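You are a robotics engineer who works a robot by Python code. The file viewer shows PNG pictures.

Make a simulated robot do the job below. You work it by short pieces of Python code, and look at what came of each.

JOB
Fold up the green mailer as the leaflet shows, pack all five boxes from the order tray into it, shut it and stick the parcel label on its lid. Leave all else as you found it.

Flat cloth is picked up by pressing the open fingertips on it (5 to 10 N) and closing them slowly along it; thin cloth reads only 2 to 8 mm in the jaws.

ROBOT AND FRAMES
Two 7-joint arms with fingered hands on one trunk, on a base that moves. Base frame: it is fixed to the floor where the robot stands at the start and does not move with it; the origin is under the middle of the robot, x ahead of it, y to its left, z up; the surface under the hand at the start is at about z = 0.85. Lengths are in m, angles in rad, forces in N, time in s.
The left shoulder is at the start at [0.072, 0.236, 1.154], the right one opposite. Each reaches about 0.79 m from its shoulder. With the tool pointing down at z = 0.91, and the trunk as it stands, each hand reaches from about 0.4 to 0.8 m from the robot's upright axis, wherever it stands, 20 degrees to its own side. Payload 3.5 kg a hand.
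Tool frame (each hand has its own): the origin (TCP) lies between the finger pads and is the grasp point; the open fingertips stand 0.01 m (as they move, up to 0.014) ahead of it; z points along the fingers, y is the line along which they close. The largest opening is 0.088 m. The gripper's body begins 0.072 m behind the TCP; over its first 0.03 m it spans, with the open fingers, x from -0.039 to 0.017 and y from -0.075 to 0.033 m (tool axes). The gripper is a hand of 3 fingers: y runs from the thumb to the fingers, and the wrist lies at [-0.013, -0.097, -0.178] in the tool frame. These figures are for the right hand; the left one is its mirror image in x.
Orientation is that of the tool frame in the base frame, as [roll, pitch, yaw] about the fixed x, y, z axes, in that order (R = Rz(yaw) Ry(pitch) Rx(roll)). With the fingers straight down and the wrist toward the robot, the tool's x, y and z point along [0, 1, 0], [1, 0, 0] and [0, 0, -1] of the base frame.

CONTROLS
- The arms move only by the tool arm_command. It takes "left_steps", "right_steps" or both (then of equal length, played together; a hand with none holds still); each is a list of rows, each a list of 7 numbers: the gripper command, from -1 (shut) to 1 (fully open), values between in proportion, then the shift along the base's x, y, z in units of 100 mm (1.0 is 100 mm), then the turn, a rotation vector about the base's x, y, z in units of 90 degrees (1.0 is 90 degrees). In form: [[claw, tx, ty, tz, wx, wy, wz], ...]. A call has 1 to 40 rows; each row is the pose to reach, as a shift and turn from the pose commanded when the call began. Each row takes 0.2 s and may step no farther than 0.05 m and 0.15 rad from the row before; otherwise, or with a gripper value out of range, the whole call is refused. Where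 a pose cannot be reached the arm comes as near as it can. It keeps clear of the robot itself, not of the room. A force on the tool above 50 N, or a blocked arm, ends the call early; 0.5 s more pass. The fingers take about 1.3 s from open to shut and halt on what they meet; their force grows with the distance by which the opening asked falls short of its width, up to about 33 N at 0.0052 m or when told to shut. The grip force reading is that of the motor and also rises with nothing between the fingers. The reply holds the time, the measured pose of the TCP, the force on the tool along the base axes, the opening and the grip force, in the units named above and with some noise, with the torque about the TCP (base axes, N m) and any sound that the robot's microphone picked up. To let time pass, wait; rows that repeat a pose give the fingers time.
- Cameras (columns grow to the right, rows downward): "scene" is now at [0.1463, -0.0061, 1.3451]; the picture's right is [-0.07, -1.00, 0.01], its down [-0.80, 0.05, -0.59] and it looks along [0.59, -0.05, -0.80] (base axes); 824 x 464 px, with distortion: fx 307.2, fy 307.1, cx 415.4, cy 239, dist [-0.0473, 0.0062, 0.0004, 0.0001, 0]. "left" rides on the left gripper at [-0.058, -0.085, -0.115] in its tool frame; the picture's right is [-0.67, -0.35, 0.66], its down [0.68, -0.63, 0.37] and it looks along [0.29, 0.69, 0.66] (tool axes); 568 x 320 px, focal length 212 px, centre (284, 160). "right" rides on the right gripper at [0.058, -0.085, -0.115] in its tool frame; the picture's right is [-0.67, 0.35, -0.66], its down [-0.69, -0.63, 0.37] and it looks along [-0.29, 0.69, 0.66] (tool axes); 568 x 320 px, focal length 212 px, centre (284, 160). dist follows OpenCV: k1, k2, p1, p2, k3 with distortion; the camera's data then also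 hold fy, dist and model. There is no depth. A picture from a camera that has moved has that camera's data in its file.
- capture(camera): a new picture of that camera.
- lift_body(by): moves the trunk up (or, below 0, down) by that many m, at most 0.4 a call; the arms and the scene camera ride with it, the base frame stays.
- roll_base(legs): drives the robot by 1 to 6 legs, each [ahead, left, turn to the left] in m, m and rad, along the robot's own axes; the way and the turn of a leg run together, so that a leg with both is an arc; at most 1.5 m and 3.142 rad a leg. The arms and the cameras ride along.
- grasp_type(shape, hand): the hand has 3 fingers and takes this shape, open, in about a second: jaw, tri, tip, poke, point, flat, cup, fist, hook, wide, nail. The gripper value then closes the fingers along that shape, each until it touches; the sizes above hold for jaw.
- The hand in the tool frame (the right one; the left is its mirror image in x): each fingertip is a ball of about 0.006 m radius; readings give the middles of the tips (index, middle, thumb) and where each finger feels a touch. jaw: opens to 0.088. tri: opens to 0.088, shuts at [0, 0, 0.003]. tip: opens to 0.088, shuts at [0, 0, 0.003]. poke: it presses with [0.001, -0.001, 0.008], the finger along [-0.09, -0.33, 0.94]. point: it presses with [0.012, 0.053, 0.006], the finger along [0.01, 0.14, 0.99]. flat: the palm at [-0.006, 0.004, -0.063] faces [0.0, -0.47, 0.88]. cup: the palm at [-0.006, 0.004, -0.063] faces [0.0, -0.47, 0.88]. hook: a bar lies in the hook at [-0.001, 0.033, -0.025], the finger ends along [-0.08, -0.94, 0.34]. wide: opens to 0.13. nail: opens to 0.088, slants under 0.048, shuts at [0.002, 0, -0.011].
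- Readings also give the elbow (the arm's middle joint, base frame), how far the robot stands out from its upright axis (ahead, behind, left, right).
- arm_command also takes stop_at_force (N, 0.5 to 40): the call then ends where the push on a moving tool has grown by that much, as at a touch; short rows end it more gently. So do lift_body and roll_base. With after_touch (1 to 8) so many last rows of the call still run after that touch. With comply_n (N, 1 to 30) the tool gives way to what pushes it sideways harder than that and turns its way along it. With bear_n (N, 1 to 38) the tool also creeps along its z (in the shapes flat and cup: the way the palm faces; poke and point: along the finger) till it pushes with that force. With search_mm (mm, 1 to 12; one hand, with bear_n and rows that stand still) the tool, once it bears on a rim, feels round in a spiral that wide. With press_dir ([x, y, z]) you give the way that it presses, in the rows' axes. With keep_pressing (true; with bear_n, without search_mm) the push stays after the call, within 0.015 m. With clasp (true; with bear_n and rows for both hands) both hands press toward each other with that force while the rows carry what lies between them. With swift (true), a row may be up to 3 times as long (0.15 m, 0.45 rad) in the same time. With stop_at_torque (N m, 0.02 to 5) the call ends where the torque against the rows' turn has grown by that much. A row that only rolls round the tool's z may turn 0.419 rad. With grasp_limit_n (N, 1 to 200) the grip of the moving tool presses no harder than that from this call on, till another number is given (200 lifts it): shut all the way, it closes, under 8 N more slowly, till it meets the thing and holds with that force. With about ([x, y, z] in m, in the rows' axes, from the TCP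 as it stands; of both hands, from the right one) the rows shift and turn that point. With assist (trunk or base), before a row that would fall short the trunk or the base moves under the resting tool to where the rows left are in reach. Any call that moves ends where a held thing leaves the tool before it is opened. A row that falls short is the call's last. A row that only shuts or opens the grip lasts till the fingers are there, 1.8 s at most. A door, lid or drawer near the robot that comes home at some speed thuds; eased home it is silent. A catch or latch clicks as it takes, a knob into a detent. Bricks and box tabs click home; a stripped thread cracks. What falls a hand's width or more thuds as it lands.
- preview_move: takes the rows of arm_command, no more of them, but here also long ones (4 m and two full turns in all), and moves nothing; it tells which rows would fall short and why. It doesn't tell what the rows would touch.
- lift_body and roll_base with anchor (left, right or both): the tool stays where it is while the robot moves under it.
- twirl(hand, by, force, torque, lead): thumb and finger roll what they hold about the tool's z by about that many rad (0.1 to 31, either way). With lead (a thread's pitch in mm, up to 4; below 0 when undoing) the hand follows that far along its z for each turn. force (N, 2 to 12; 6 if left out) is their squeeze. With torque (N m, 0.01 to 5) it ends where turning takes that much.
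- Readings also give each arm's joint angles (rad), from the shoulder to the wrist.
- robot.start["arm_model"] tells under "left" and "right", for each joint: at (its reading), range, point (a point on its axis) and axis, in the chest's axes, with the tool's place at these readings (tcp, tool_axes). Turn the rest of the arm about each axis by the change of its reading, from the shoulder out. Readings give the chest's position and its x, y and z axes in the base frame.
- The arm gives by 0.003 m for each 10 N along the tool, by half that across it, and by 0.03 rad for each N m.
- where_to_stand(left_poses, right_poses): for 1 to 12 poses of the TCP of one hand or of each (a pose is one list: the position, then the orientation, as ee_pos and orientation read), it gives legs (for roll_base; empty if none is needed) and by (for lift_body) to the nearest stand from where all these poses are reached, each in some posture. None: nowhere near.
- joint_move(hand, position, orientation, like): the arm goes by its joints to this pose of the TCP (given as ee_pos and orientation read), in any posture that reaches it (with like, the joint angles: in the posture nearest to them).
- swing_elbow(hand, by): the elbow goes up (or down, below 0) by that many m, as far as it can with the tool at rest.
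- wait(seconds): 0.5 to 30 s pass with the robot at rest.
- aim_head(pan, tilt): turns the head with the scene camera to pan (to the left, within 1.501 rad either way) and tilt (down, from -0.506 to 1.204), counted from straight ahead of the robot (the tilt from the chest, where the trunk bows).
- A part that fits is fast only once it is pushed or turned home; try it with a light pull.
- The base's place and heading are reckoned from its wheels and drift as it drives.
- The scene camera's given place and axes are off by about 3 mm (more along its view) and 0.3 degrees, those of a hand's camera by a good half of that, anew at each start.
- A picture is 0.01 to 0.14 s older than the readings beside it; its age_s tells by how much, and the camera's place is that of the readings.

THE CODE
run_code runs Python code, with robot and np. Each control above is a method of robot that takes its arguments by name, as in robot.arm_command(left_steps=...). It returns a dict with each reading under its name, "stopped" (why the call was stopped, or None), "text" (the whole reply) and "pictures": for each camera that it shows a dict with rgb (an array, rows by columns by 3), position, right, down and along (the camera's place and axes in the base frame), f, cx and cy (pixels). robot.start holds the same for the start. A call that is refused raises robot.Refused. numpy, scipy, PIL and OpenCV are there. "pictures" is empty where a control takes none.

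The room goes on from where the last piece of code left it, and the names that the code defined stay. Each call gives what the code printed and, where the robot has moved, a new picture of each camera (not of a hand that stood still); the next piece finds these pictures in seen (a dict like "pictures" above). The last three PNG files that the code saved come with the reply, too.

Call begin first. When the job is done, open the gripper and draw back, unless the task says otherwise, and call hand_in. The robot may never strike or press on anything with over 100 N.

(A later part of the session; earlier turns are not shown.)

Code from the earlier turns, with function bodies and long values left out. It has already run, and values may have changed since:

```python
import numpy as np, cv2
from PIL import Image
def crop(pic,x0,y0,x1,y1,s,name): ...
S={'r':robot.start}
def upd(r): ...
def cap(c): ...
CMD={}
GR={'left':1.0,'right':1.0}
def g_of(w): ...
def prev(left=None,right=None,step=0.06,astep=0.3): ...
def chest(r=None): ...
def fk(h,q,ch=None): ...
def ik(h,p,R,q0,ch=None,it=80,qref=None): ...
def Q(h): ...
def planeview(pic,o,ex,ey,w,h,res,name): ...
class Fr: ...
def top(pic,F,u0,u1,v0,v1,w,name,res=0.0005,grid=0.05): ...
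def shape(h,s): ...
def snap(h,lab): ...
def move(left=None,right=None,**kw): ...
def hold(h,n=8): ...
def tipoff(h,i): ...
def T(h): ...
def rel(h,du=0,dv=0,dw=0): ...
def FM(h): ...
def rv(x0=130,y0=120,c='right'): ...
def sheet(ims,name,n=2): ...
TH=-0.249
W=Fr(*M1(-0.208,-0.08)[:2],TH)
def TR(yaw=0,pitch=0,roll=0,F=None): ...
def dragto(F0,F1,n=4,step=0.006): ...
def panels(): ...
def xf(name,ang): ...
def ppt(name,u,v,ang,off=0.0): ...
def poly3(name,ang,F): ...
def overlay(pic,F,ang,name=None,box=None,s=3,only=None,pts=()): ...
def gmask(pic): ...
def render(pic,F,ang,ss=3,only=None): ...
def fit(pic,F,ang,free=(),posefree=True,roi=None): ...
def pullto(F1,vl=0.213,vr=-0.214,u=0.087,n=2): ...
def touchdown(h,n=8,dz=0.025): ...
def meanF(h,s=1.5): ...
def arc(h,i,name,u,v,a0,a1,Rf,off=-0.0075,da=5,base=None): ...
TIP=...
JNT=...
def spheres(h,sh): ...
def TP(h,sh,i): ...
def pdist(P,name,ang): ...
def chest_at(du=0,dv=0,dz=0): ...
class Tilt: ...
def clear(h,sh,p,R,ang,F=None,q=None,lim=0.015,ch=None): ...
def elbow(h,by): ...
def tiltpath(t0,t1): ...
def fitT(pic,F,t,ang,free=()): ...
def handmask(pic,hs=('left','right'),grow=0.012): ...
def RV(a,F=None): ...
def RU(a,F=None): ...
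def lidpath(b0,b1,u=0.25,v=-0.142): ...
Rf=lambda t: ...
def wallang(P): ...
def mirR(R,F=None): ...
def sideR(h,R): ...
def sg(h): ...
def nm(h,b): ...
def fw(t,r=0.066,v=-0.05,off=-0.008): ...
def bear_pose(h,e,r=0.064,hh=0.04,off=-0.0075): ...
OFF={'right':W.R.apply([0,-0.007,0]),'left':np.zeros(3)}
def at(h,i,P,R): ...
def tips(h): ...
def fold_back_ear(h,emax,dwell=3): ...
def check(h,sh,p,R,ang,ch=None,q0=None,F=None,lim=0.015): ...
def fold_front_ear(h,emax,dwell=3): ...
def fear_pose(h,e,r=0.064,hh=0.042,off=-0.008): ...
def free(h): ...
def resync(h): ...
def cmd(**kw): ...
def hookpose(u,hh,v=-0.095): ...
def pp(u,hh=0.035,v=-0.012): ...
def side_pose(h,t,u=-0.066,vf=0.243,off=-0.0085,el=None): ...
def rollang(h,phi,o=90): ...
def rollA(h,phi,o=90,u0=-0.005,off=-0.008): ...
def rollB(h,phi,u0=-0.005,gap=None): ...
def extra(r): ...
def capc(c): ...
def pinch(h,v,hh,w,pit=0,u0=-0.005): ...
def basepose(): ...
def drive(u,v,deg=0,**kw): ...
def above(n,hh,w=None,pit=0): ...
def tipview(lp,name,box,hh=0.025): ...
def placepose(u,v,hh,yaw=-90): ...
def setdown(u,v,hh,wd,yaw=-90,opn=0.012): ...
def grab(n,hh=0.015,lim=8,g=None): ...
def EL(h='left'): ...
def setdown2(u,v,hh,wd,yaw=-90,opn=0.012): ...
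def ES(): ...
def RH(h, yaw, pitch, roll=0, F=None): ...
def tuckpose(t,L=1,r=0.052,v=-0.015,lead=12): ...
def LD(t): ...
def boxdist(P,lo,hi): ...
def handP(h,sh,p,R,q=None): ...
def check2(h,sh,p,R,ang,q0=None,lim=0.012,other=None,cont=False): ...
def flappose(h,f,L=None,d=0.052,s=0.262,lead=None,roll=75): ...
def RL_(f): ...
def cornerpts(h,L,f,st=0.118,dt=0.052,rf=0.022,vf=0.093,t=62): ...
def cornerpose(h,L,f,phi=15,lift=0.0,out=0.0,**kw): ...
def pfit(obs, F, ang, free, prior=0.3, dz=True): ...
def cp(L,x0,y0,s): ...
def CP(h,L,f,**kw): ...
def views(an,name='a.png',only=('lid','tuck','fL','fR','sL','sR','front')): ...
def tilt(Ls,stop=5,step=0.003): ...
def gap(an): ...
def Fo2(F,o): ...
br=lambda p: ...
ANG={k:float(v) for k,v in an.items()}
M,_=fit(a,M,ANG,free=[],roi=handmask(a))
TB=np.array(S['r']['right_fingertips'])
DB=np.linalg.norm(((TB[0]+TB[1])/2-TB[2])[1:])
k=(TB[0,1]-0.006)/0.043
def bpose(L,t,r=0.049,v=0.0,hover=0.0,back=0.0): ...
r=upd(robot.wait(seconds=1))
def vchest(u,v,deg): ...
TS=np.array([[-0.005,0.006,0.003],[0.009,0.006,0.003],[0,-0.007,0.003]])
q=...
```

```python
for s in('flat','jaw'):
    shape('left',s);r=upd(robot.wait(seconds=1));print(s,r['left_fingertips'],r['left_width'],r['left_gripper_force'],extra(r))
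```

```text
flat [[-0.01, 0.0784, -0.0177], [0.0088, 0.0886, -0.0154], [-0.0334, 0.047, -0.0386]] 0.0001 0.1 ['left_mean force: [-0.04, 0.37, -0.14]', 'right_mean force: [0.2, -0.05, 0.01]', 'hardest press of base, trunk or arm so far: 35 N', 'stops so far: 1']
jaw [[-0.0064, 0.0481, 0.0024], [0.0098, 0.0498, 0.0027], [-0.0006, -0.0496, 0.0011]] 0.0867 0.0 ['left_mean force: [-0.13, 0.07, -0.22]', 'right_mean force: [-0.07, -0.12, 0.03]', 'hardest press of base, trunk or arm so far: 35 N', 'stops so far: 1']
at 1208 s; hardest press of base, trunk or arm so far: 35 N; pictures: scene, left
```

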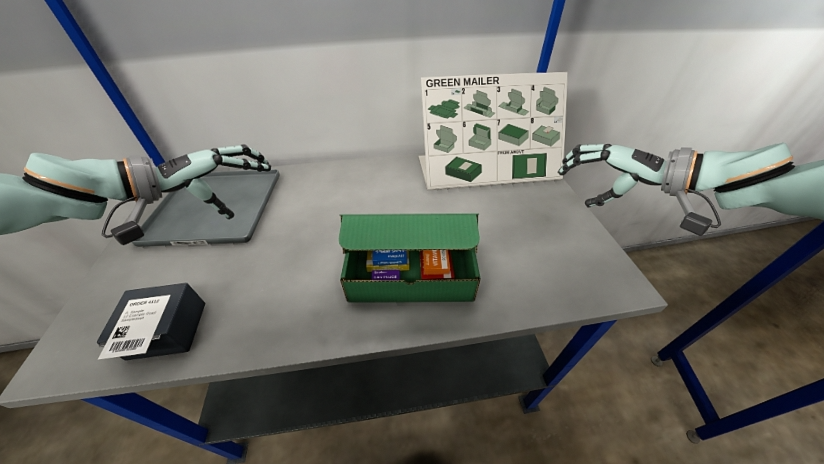

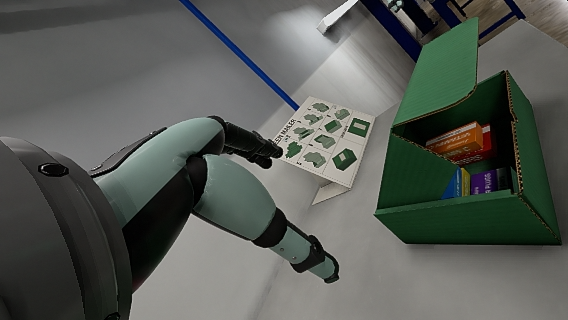

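```python
TJ=np.array(S['r']['left_fingertips']);sp_=spheres('left','jaw');SPp=np.array([x[1] for x in sp_]);SPr=np.array([x[2] for x in sp_]);SPn=[x[0] for x in sp_]
res=[]
an45=dict(ANG);an70=dict(ANG,lid=70,tuck=105)
for vv in(0.08,0.09,0.10):
 for hh in(0.05,0.06):
  for yaw in(40,50,60,70,80):
   for pit in(0,15,30,45):
    for roll in(-10,0,15,30,45):
        R=M.R.inv()*RH('left',yaw,pit,roll)
        t=R.apply(TJ);i=int(np.argmin(t[:2,0]));p=np.array([0.0925,vv,hh])-t[i]
        P=p+R.apply(SPp);far=np.linalg.norm(P-(p+t[i]),axis=1)>0.018
        d=np.min([pdist(P[far],n,an45)-SPr[far] for n in('back','lid','tuck','fL','oL','sL')]+[P[far][:,2]-SPr[far]])
        res.append((round(d*1000,1),vv,hh,yaw,pit,roll,i))
res.sort(key=lambda x:-x[0]);n=0
for d,vv,hh,yaw,pit,roll,i in res[:150]:
    R=RH('left',yaw,pit,roll);p=M(0.0925,vv,hh)-R.apply(TJ[i])-OFF['left']
    q,e,pts=ik('left',p,R,[1.3,0.9,-1.2,1.3,1.2,-0.8,0.6])
    if e<1e-3 and q[3]>0.7:
        print(d,vv,hh,yaw,pit,roll,i,np.round(q,2));n+=1
        if n>14: break
```

```text
3.1 0.08 0.06 40 0 30 0 [ 1.21  0.65 -1.03  0.79  2.37 -1.18 -0.11]
3.1 0.09 0.06 40 0 30 0 [ 1.21  0.66 -1.03  0.79  2.39 -1.19 -0.13]
3.1 0.1 0.06 40 0 30 0 [ 1.21  0.68 -1.02  0.78  2.4  -1.21 -0.14]
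2.3 0.08 0.05 40 0 30 0 [ 1.2   0.63 -1.03  0.76  2.37 -1.18 -0.14]
2.3 0.09 0.05 40 0 30 0 [ 1.2   0.64 -1.02  0.76  2.39 -1.19 -0.15]
2.3 0.1 0.05 40 0 30 0 [ 1.2   0.66 -1.02  0.75  2.4  -1.21 -0.17]
1.4 0.08 0.06 50 0 15 0 [ 1.27  0.67 -1.11  0.87  2.23 -1.14 -0.24]
1.4 0.09 0.06 50 0 15 0 [ 1.27  0.69 -1.1   0.87  2.25 -1.15 -0.25]
at 1208 s; hardest press of base, trunk or arm so far: 35 N; pictures: none, as the robot has not moved
```

```python
RA=RH('left',42,0,28);pA=M(0.0935,0.085,0.058)-RA.apply(TJ[0])-OFF['left']
VB=0.02
(p,R),an,inf=bpose(70,105,v=VB);qB=ik('right',p,R,[1.1,0.44,-1.3,1.9,0.5,-2.0,2.2])[0];oB=handP('right','b',p,R,qB)
(p,R),an,inf=bpose(44.5,54,v=VB);qB=ik('right',p,R,[1.39,0.44,-0.92,1.71,1.48,-2.17,2.03])[0];oB2=handP('right','b',p,R,qB)
for o_ in(oB,oB2): qA=check2('left','jaw',pA,RA,ANG,q0=[1.21,0.65,-1.03,0.79,2.37,-1.18,-0.11],lim=0.03,other=o_)
pre=[(pA+M.R.apply([0.0,0.09,0.09]),RA),(pA+M.R.apply([0.012,0.02,0.02]),RA),(pA+M.R.apply([0.012,0,0]),RA)]
for p,R in pre: check2('left','jaw',p,R,ANG,q0=qA,lim=0.012)
t=prev(left=pre)
if 'every row' in t:
    cmd(left=pre[:1]);print(Q('left'),EL())
```

```text
left e 0.000 m 0.49 [ 1.23  0.64 -1.03  0.76  2.37 -1.21 -0.16] {'index-back': 2, 'middle-back': 11, 'palm-back': 23, 'index-lid': 4, 'middle-lid': 22, 'thumb-lid': 28, 'palm-lid': 20, 'index-beL': 19, 'middle-beL': 24, 'thumb-beL': 19, 'palm-beL': 24, 'index-oL': 21, 'middle-oL': 25, 'thumb-oL': 16, 'palm-oL': 23, 'index-sL': 17, 'middle-sL': 26, 'thumb-sL': 18, 'palm-sL': 24, 'index-iL': 17, 'middle-iL': 26, 'thumb-iL': 23, 'palm-iL': 26, 'index-fL': 12, 'middle-fL': 24, 'thumb-fL': 27, 'palm-fL': 20}
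left e 0.000 m 0.49 [ 1.23  0.64 -1.03  0.76  2.37 -1.21 -0.16] {'index-back': 2, 'middle-back': 11, 'palm-back': 23, 'index-lid': 4, 'middle-lid': 22, 'thumb-lid': 28, 'palm-lid': 20, 'index-beL': 19, 'middle-beL': 24, 'thumb-beL': 19, 'palm-beL': 24, 'index-oL': 21, 'middle-oL': 25, 'thumb-oL': 16, 'palm-oL': 23, 'index-sL': 17, 'middle-sL': 26, 'thumb-sL': 18, 'palm-sL': 24, 'index-iL': 17, 'middle-iL': 26, 'thumb-iL': 23, 'palm-iL': 26, 'index-fL': 12, 'middle-fL': 24, 'thumb-fL': 27, 'palm-fL': 20}
left e 0.000 m 0.34 [ 1.29  0.85 -0.97  0.8   2.52 -1.47 -0.08] {}
left e 0.000 m 0.44 [ 1.27  0.63 -1.    0.64  2.42 -1.31 -0.18] {}
left e 0.000 m 0.46 [ 1.26  0.57 -1.01  0.59  2.4  -1.27 -0.22] {}
every row is in reach
left fingertips at the last pose, as now bent (base frame): [[0.653, -0.314, 0.908], [0.665, -0.31, 0.9], [0.615, -0.222, 0.906]]
[ 1.752  0.878 -2.204  0.859 -0.229  1.196  1.895] [0.011 0.331 0.402]
at 1210 s; hardest press of base, trunk or arm so far: 35 N; pictures: scene, left
```

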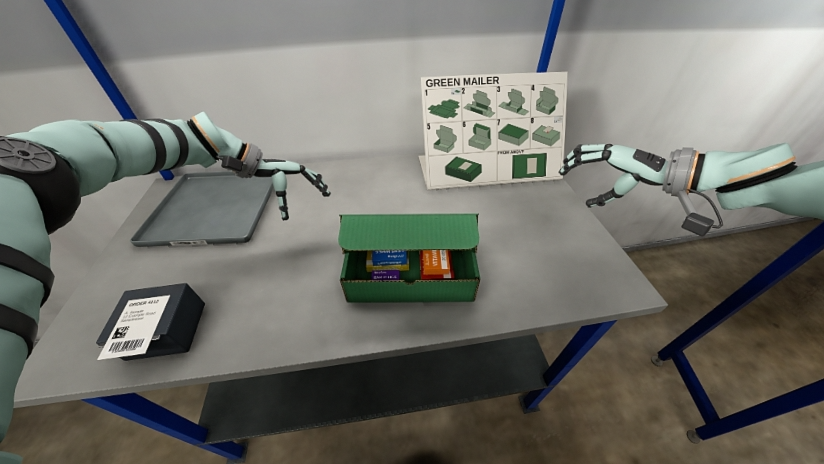

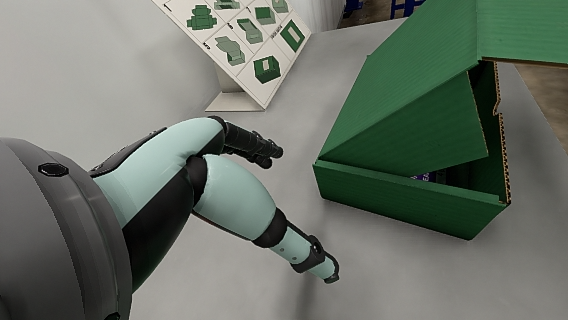

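```python
r=cmd(left=pre[1:],step=0.008,stop_at_force=3);print(r['stopped'],T('left'),Q('left'))
for k in range(9):
    cmd(left=[(rel('left',-0.002),None,None,2)])
    if 'left_touch' in S['r']: break
print(k,T('left')[0],S['r'].get('left_touch'))
(p,R),an,inf=bpose(44.5,54,v=VB,hover=0.006)
P=[(M(-0.06,-0.12,0.28),RH('right',20,15)),(p+R.apply([0,0,-0.045]),R)]
t=prev(right=P)
if 'every row' in t: cmd(right=P)
print(Q('right'),ES())
print(prev(right=[bpose(L,t,v=VB,hover=hv)[0] for L,t,hv in[(44.5,54,0.006),(45,70,0.004),(46,88,0.003),(48,106,0.001),(60,106,0),(70,105,0)]])[:80])
lp=cap('left');rp=cap('right');crop(br(lp),268,0,568,320,3,'a.png');crop(br(rp),0,0,400,320,3,'b.png')
```

```text
None [[0.1038 0.0849 0.0575]
 [0.1146 0.0943 0.0497]
 [0.0353 0.1548 0.0559]] [ 1.583  0.611 -2.128  0.688 -0.166  1.03   1.953]
5 [0.0922 0.0862 0.0583] [[-0.0098, 0.0378, -0.0131], None, None]
every row is in reach
right fingertips at the last pose, as now bent (base frame): [[0.522, -0.322, 1.093], [0.516, -0.335, 1.093], [0.456, -0.301, 1.093]]
[ 2.47   0.471 -2.124  1.67   1.927 -0.937  1.866] {'left': [0.023, 0.285, 0.346], 'right': [-0.134, -0.202, 0.568]}
every row is in reach
right fingertips at the last pose, as now bent (base frame): [[0.508, -0.317, 0.979], [0.503, -0.33, 0.979], [0.455, -0.3, 0.939]]
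every row is in reach
right fingertips at the last pose, as now bent (base frame
at 1223 s; hardest press of base, trunk or arm so far: 35 N; pictures: scene, right, left, a.png, b.png
```

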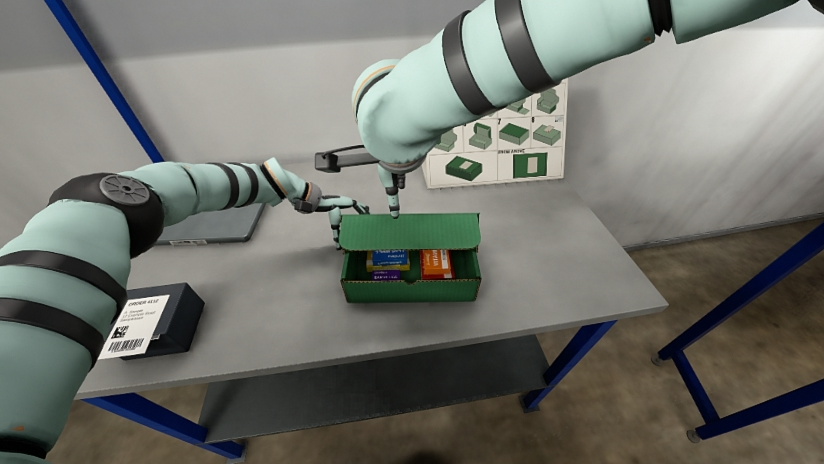

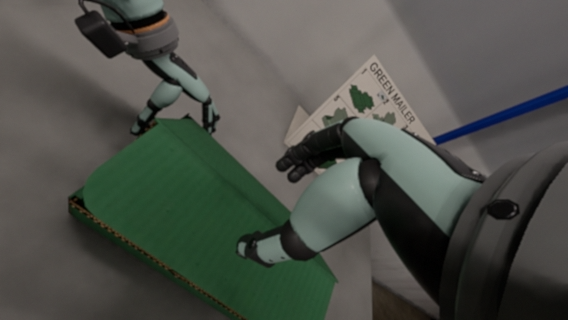

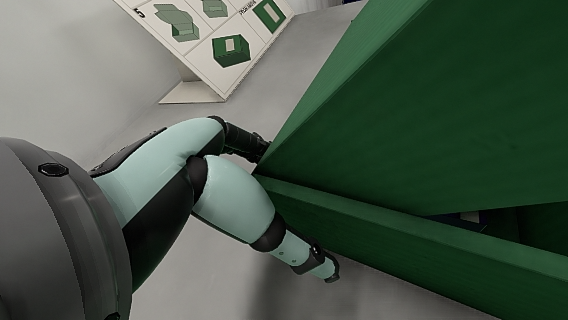

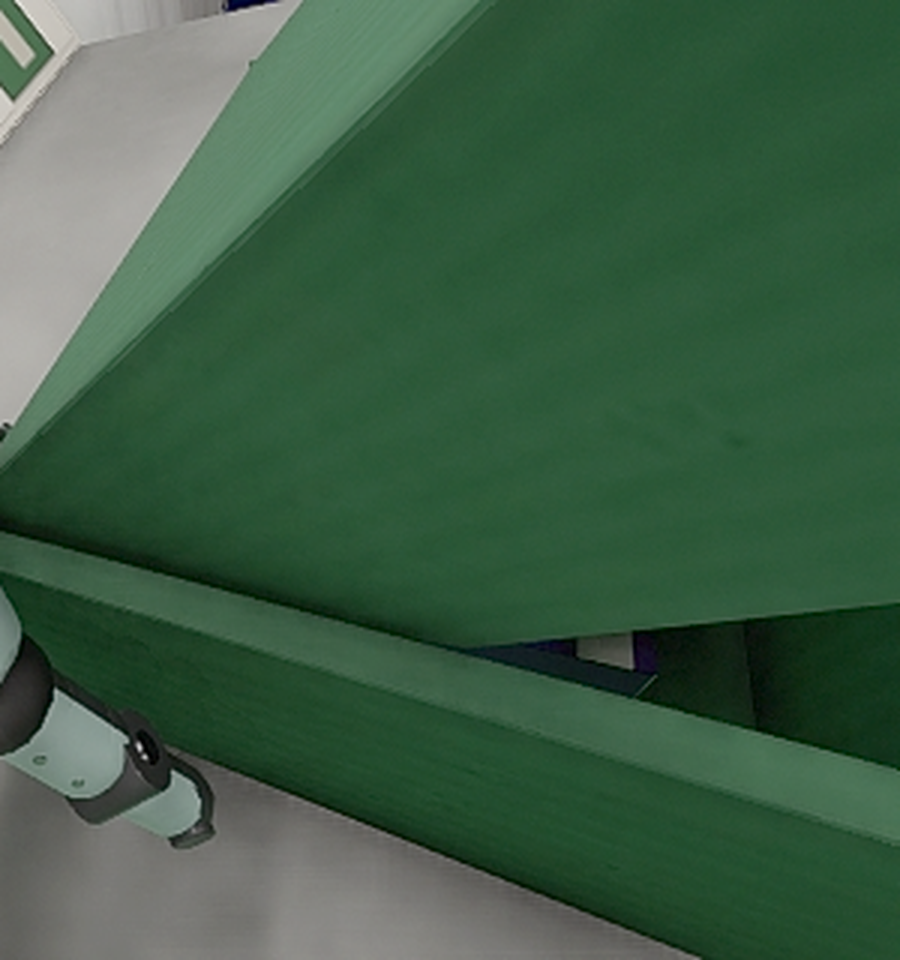

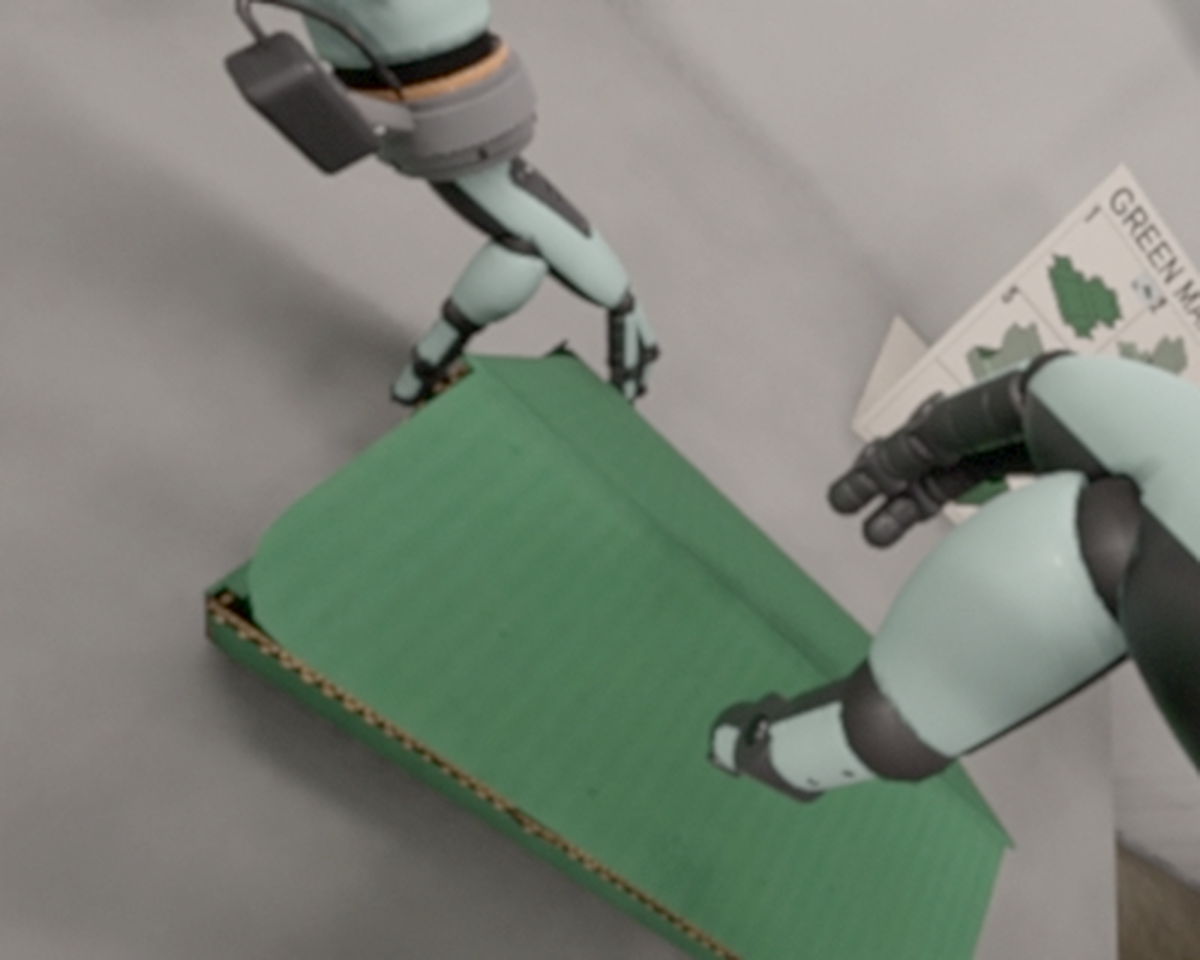

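```python
oR=cp([('lid',.3285,.1195,470,356),('lid',.3285,-.1195,1013,846),('back',.1635,.128,565,346),('front',-.1635,.128,209,601),('tuck',.3955,.109,247,590)],0,0,3)
F2,an,of=pfit({'right':(rp,oR)},M,ANG,['lid','tuck'],prior=0.3)
overlay(br(rp),Fo2(F2,of['right']),an,'a.png',(0,80,400,320),3,only=('lid','tuck','fL','sL','front','back'))
a=cap('scene');overlay(a,M,ANG,'b.png',(300,160,530,320),4.5)
```

```text
rms 0.92 rot -0.29 {'lid': 45.2, 'tuck': 62.7} {'right': array([-5.1,  8.3,  2.7])}
at 1224 s; hardest press of base, trunk or arm so far: 35 N; pictures: a.png, b.png
```

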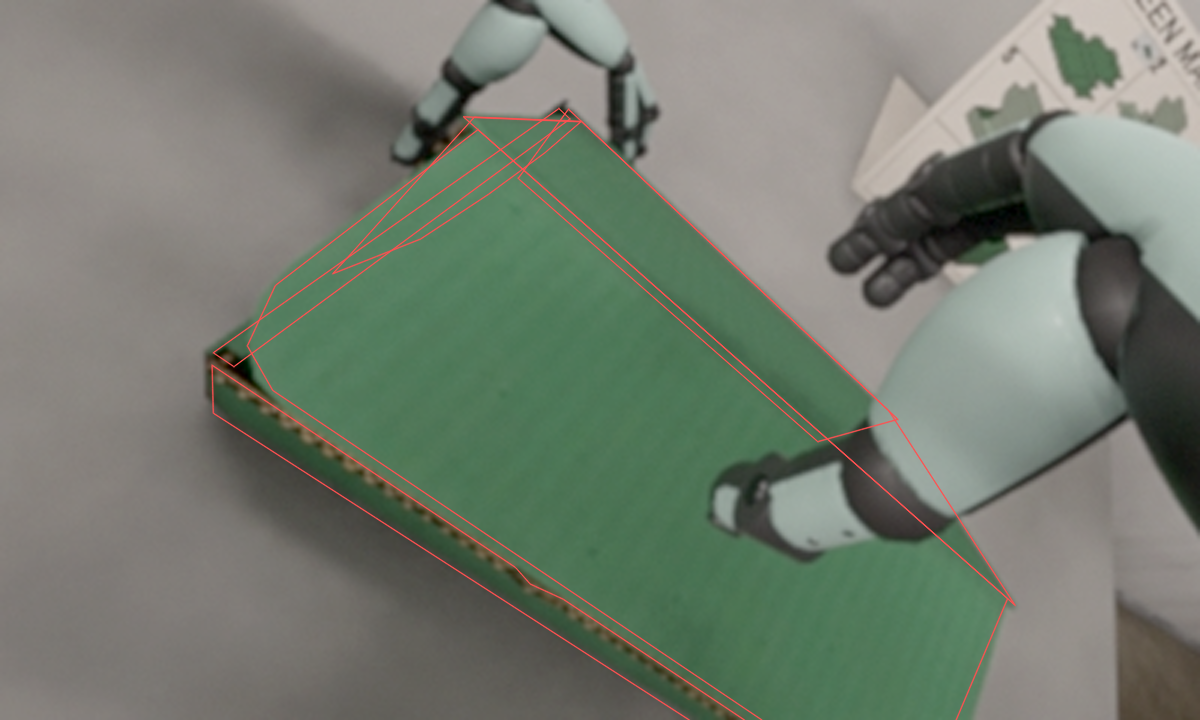

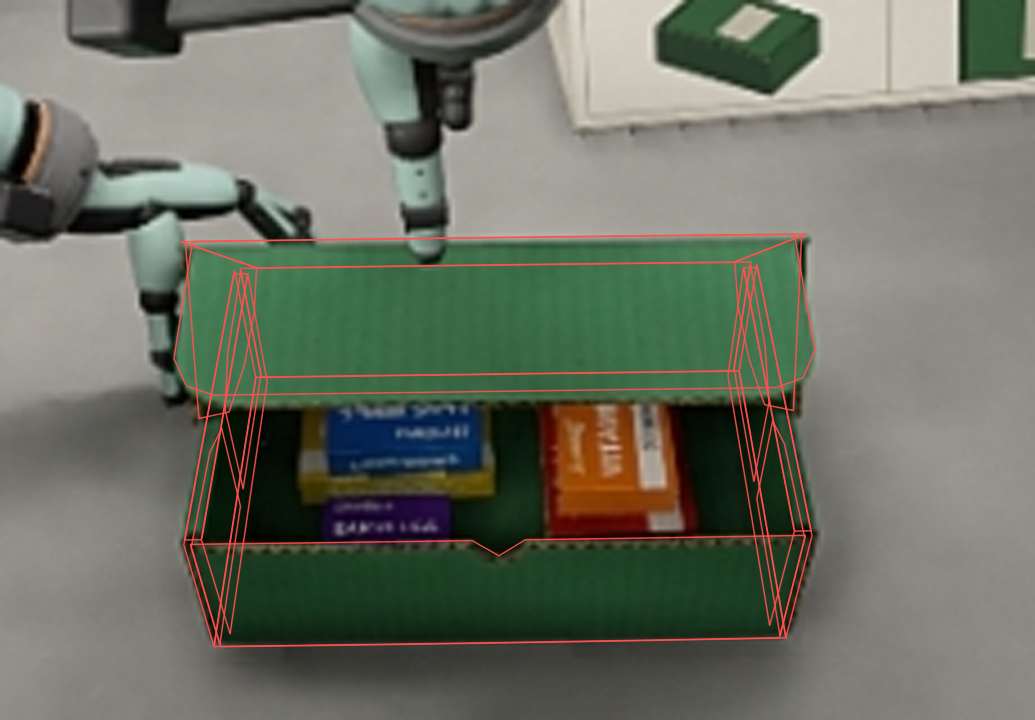

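```python
OFF['right']=M.R.apply([0.005,-0.008,-0.001])
def bview(an,name='a.png'):
    rp=cap('right');a=cap('scene')
    A=overlay(br(rp),Fo2(M,-M.R.inv().apply(OFF['right'])),an,None,(0,20,400,320),2.4,only=('lid','tuck','fL','sL','front'))
    B=overlay(a,M,an,None,(310,170,510,320),4.8,only=('lid','tuck','sL','sR','front'))
    Image.fromarray(np.hstack([A,B])).save(name);return rp,a
r=cmd(right=[bpose(44.5,54,v=VB,hover=0.006,back=0.003)[0]],step=0.006,stop_at_force=2.5);print(r['stopped'],S['r'].get('right_touch'))
for seq in([(44.5,60,0.005),(45,70,0.004),(46,80,0.003)],[(46.5,88,0.003),(47.5,97,0.002),(49,104,0.001)]):
    r=cmd(right=[bpose(L,t,v=VB,hover=hv)[0] for L,t,hv in seq],step=0.003,astep=0.05,stop_at_force=11)
    print(seq[-1],r['stopped'],FM('right'),FM('left'),S['r'].get('right_touch'),S['r']['right_width'],S['r'].get('left_touch'),T('right')[2])
    if r['stopped']: break
rp,a=bview(dict(ANG,lid=49,tuck=104))
```

```text
None None
(46, 80, 0.003) None [-2.0285  0.4641  1.1   ] [ 0.669  -0.0495  0.1   ] [None, None, [-0.0009, -0.0348, 0.0076]] 0.0597 None [-0.0785  0.0209  0.1701]
(49, 104, 0.001) None [-4.478  -1.7313  1.6   ] [4.0205 1.0029 1.3   ] [None, None, [0.0001, -0.0335, 0.0065]] 0.0597 [[-0.0074, 0.0421, 0.0043], None, None] [-0.0692  0.0189  0.146 ]
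at 1231 s; hardest press of base, trunk or arm so far: 35 N; pictures: scene, right, a.png
```

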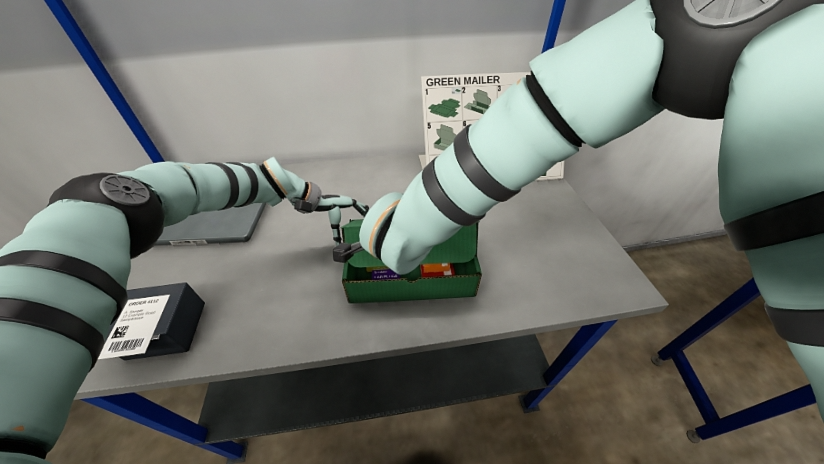

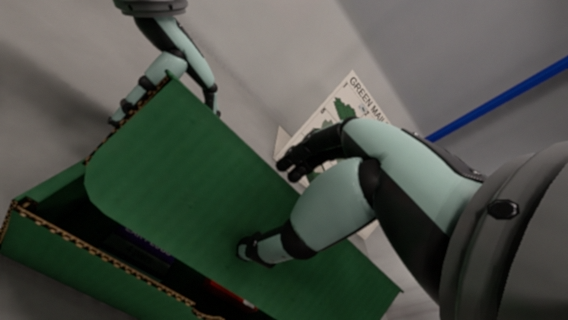

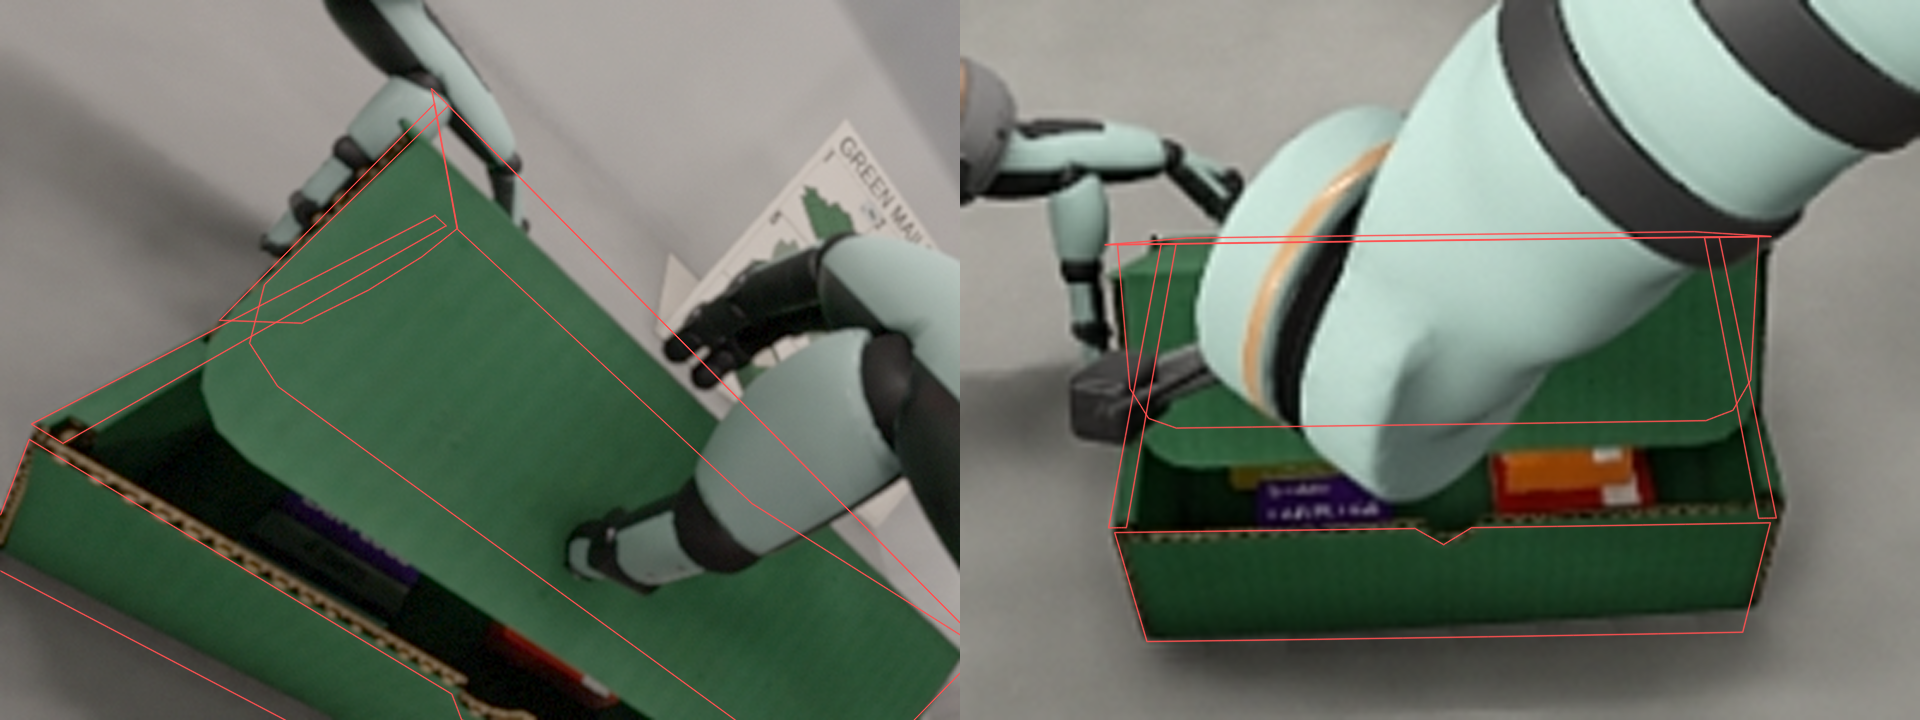

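```python
oR=cp([('lid',.3285,.1195,402,123),('front',-.1635,.128,34,432),('tuck',.3955,.109,207,415),('tuck',.3995,.099,237,458),('front',-.1635,.011,466,682),('front',-.0845,.128,3,545)],0,20,2.4)+[('lid',.3285,-.1195,403,291)]
oS=cp([('front',-.1635,.128,155,535),('front',-.1635,-.128,822,505),('front',-.0845,.128,187,637),('front',-.0845,-.128,798,604),('lid',.3285,.1195,153,278),('back',.1635,.128,193,240)],310,170,4.8)
F2,an,of=pfit({'right':(rp,oR),'scene':(a,oS)},M,dict(ANG,lid=55,tuck=92),['lid','tuck'])
A=overlay(br(rp),Fo2(F2,of['right']),an,None,(0,20,420,320),2.4,only=('lid','tuck','fL','sL','front'))
B=overlay(a,Fo2(F2,of['scene']),an,None,(310,170,510,320),4.8,only=('lid','tuck','sL','sR','front'))
Image.fromarray(np.hstack([A,B])).save('a.png')
G=Fo2(F2,of['right']);print('thumb',G.inv(tips('right')[2]),'fingers',G.inv(tips('right')[0]),'tip',ppt('tuck',.3995,0,an),'crease',ppt('tuck',.3285,0,an))
```

```text
rms 2.7 rot 2.44 {'lid': 53.8, 'tuck': 93.3} {'right': array([1.2, 8.2, 3.7]), 'scene': array([ 1.7, -0.1,  5. ])}
thumb [-0.0695  0.0136  0.1423] fingers [-0.0028  0.0161  0.1633] tip [-0.0864  0.      0.1189] crease [-0.0475  0.      0.1783]
at 1231 s; hardest press of base, trunk or arm so far: 35 N; pictures: a.png
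```

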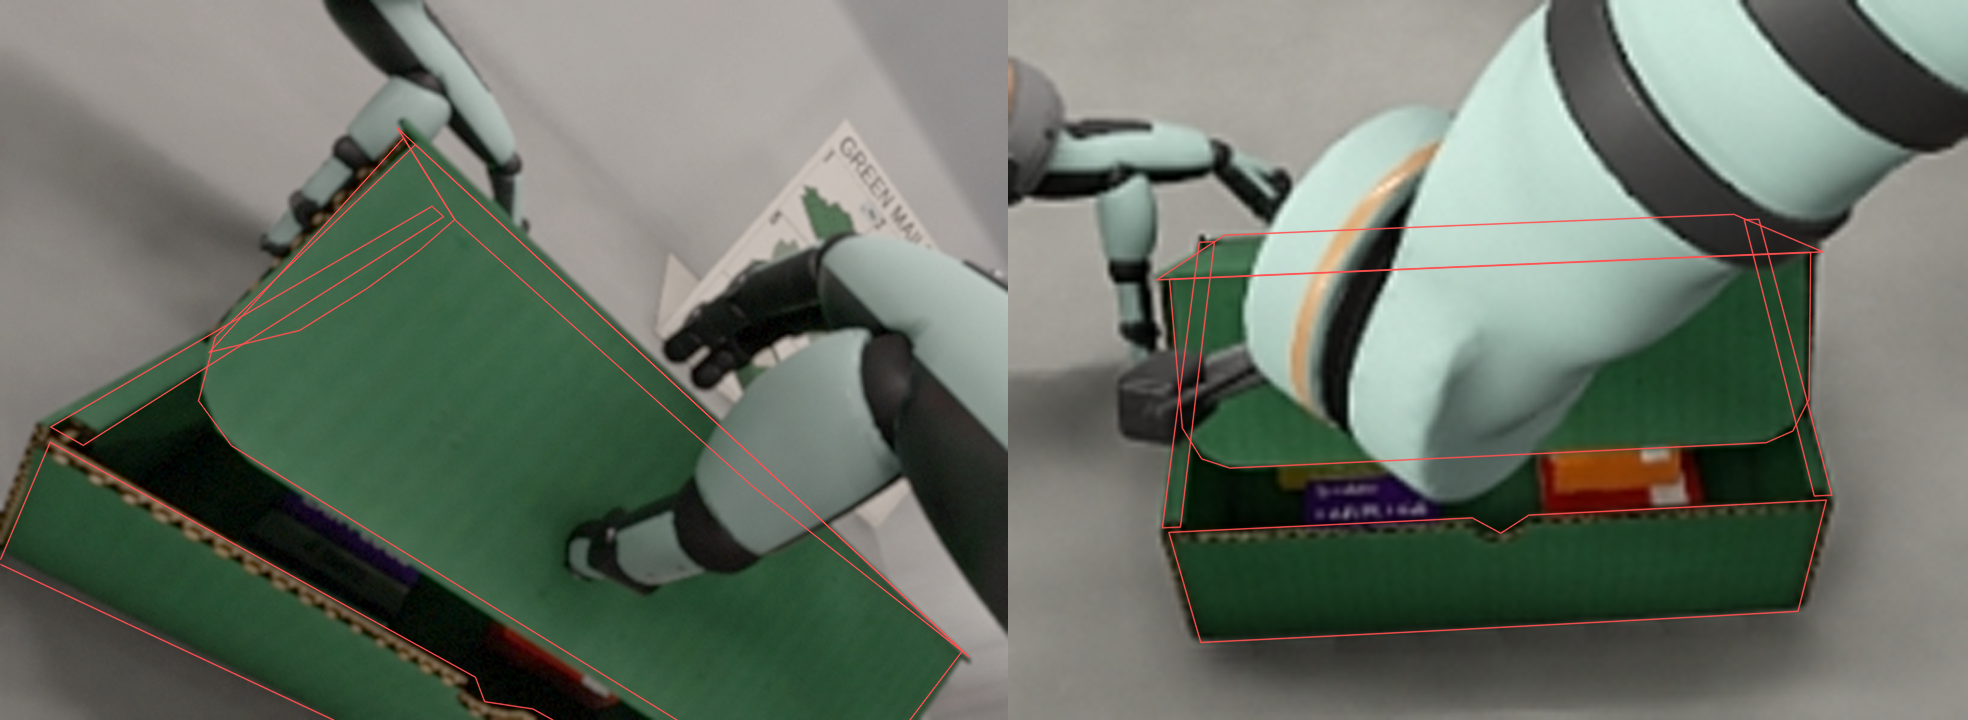

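```python
F2,an,of=pfit({'right':(rp,oR),'scene':(a,oS)},M,dict(ANG,lid=55,tuck=92),['lid','tuck','front'],prior=0.6)
print('gap',gap(an))
G=Fo2(F2,of['right']);Gs=Fo2(F2,of['scene'])
M=Fr(*Gs.o[:2],Gs.th);OFF['right']=M.o-G.o;ANG={k:float(v) for k,v in an.items()}
def thumb_r(an):
    Pt=T('right')[2];c=ppt('tuck',.3285,Pt[1],an);d=(ppt('tuck',.3385,Pt[1],an)-c)*100;return round(float((Pt-c)@d),4),round(float(np.linalg.norm(Pt-c-((Pt-c)@d)*d)),4),round(Pt[1],4)
print(thumb_r(ANG))
rr,_,VB=thumb_r(ANG)
seq=[(ANG['lid']+0.5,99,0.004),(ANG['lid']+1.5,107,0.001)]
print([np.round((bpose(L,t,r=rr,v=VB,hover=hv)[0][0]-CMD['right'][0])*1e3,1) for L,t,hv in seq])
r=cmd(right=[bpose(L,t,r=rr,v=VB,hover=hv)[0] for L,t,hv in seq],step=0.003,astep=0.05,stop_at_force=8)
print(r['stopped'],FM('right'),FM('left'),S['r'].get('right_touch'),S['r']['right_width'],T('right')[2])
rp,a=bview(dict(ANG,lid=seq[-1][0],tuck=107))
```

```text
rms 2.34 rot 2.51 {'lid': 54.8, 'tuck': 91.7, 'front': 86.5} {'right': array([3.6, 8.3, 5.4]), 'scene': array([6. , 0.2, 2.4])}
gap 0.17293372230101242
(0.044, 0.0034, np.float64(0.0218))
[array([-1.4,  0.9, -3.8]), array([  3.5,  -0.9, -11.8])]
None [-3.7597 -0.1858  2.2   ] [ 4.5878 -0.0473  0.2   ] [None, None, [-0.0005, -0.0308, 0.005]] 0.0569 [-0.071   0.0231  0.1323]
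at 1234 s; hardest press of base, trunk or arm so far: 35 N; pictures: scene, right, a.png
```

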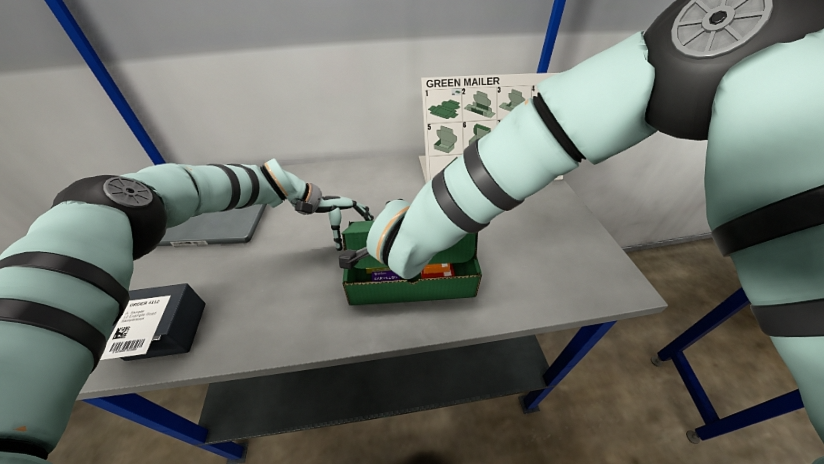

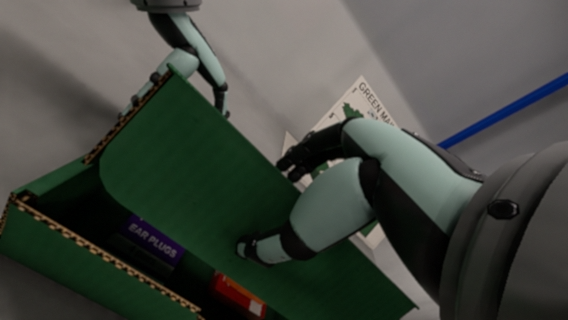

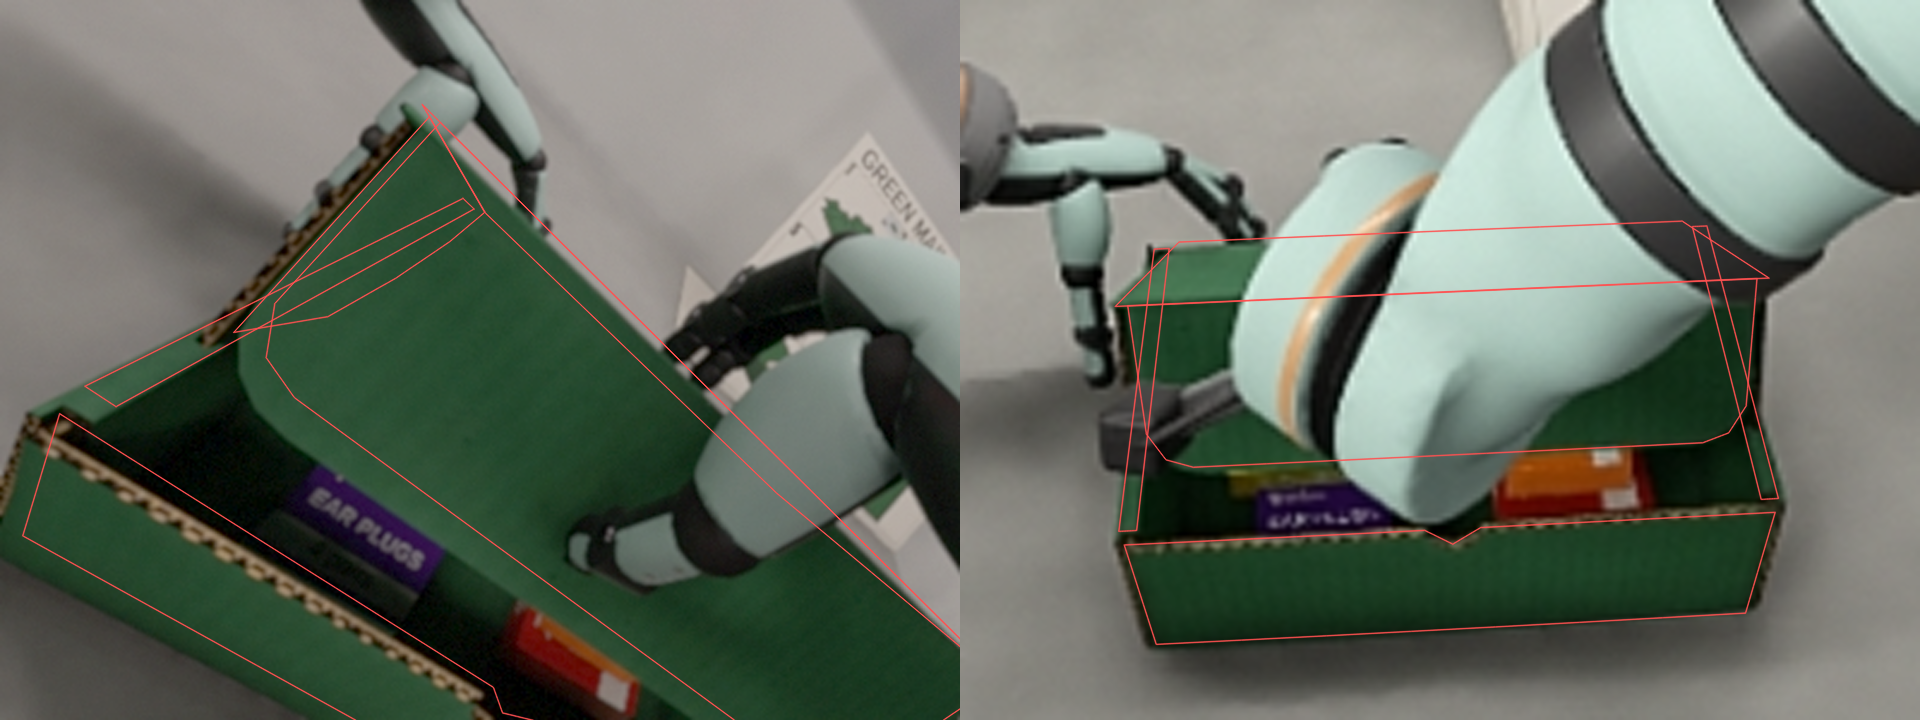

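```python
r=cmd(right=[bpose(L,t,r=rr,v=VB,hover=hv)[0] for L,t,hv in[(60,106.5,0.0005),(64,106,0),(68,106,0),(71.5,105,0)]],step=0.003,astep=0.05,stop_at_force=6)
print(r['stopped'],FM('right'),FM('left'),S['r'].get('right_touch'),S['r']['right_width'],T('right')[2])
rp,a=bview(dict(ANG,lid=71.5,tuck=105))
```

```text
None [-0.9145 -0.117   2.5   ] [2.2731 0.1815 0.8   ] [[0.0044, 0.0292, 0.0053], [-0.0087, 0.0293, 0.0065], [-0.0002, -0.0294, 0.0058]] 0.0557 [-0.0805  0.0228  0.0898]
at 1240 s; hardest press of base, trunk or arm so far: 35 N; pictures: scene, right, a.png
```

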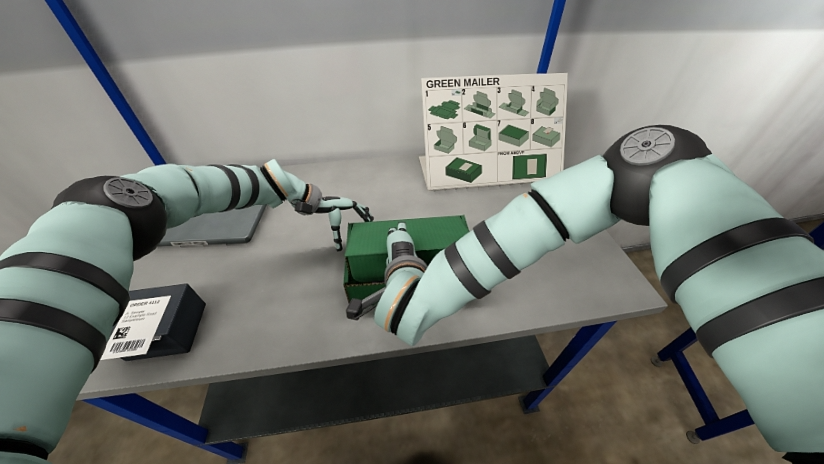

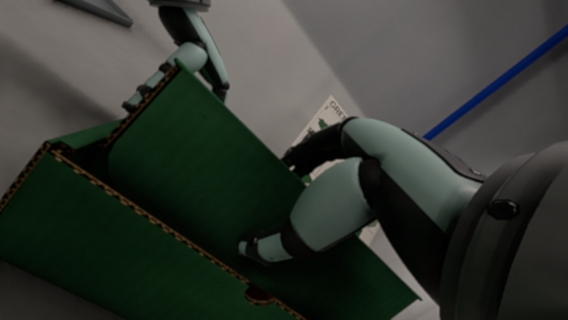

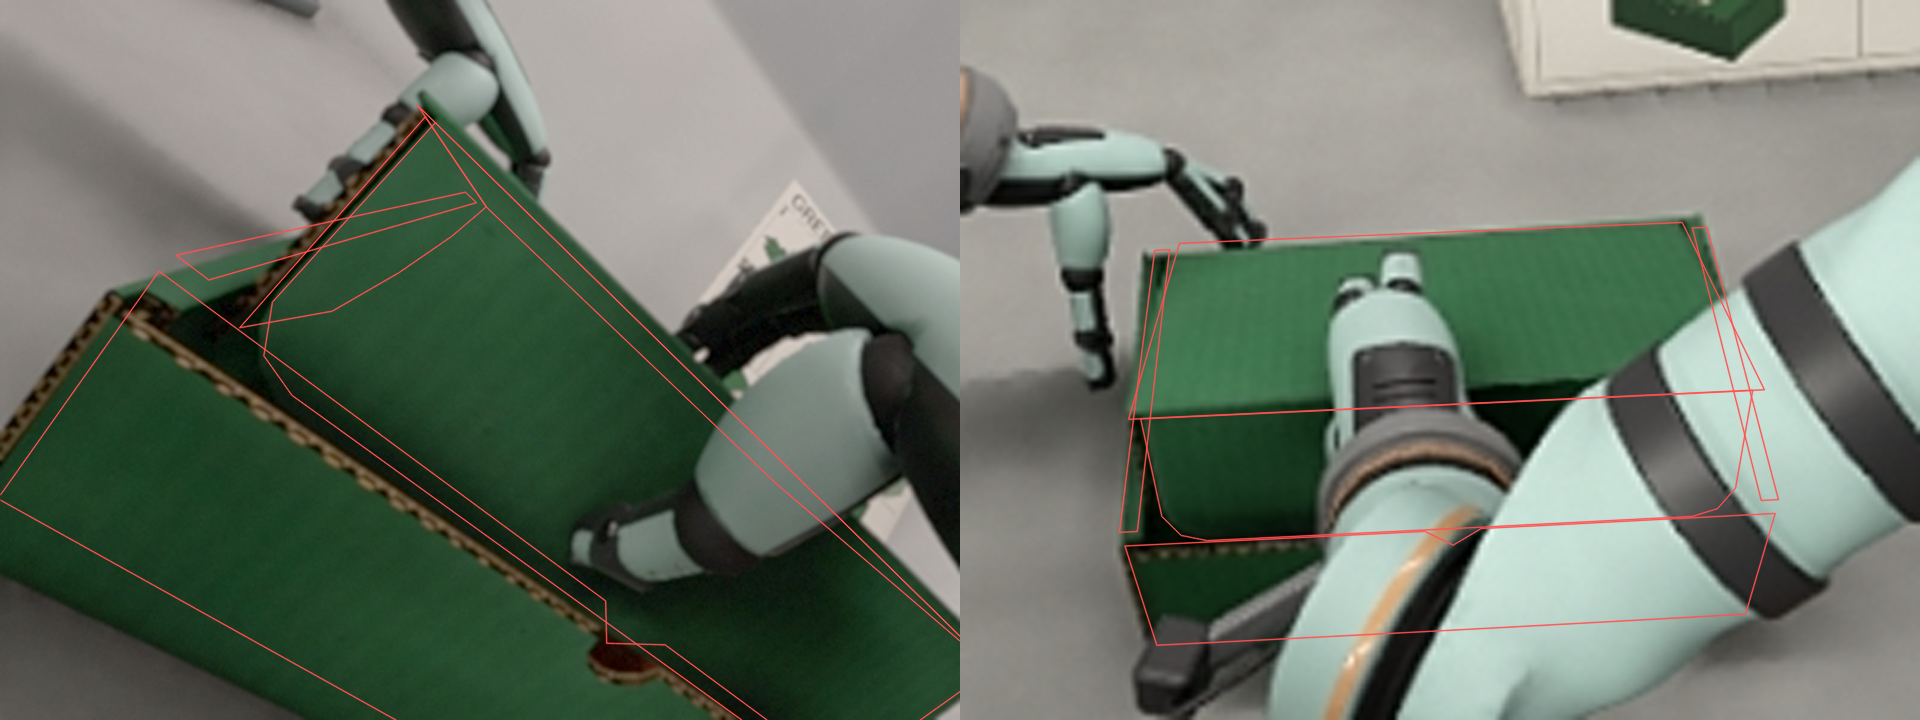

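```python
seq=[(74,104,0.040,0.0),(77,100,0.033,0.0),(79,96,0.027,0.003)]
for L,t,r_,b in seq:
    (p,R),an,inf=bpose(L,t,r=r_,v=VB,back=b);print(inf,end=' ');check2('right','b',p,R,an,lim=0.008)
r=cmd(right=[bpose(L,t,r=r_,v=VB,back=b)[0] for L,t,r_,b in seq],step=0.003,astep=0.05,stop_at_force=7)
print(r['stopped'],FM('right'),FM('left'),S['r'].get('right_touch'),S['r']['right_width'],T('right'))
rp,a=bview(dict(ANG,lid=79,tuck=92))
```

```text
(30, np.float64(0.051)) right e 0.000 m 0.24 [ 1.82  0.39 -1.91  1.86  0.94 -1.74  2.76] {'thumb-front': 2, 'index-lid': 0, 'middle-lid': -1, 'thumb-tuck': 0}
(25, np.float64(0.053)) right e 0.000 m 0.32 [ 1.83  0.41 -1.9   1.85  0.98 -1.65  2.69] {'thumb-front': -1, 'index-lid': 0, 'middle-lid': -1, 'thumb-tuck': -1}
(21, np.float64(0.051)) right e 0.000 m 0.38 [ 1.84  0.42 -1.88  1.84  1.03 -1.58  2.62] {'thumb-front': -1, 'index-lid': 0, 'middle-lid': -1, 'thumb-tuck': 3}
None [0.2407 0.5119 2.7   ] [ 0.6848  0.4594 -0.1   ] [[0.0055, 0.03, 0.007], [-0.012, 0.0333, 0.01], None] 0.0547 [[-0.0255  0.0265  0.109 ]
 [-0.0248  0.0125  0.109 ]
 [-0.0895  0.0219  0.085 ]]
at 1244 s; hardest press of base, trunk or arm so far: 35 N; pictures: scene, right, a.png
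```

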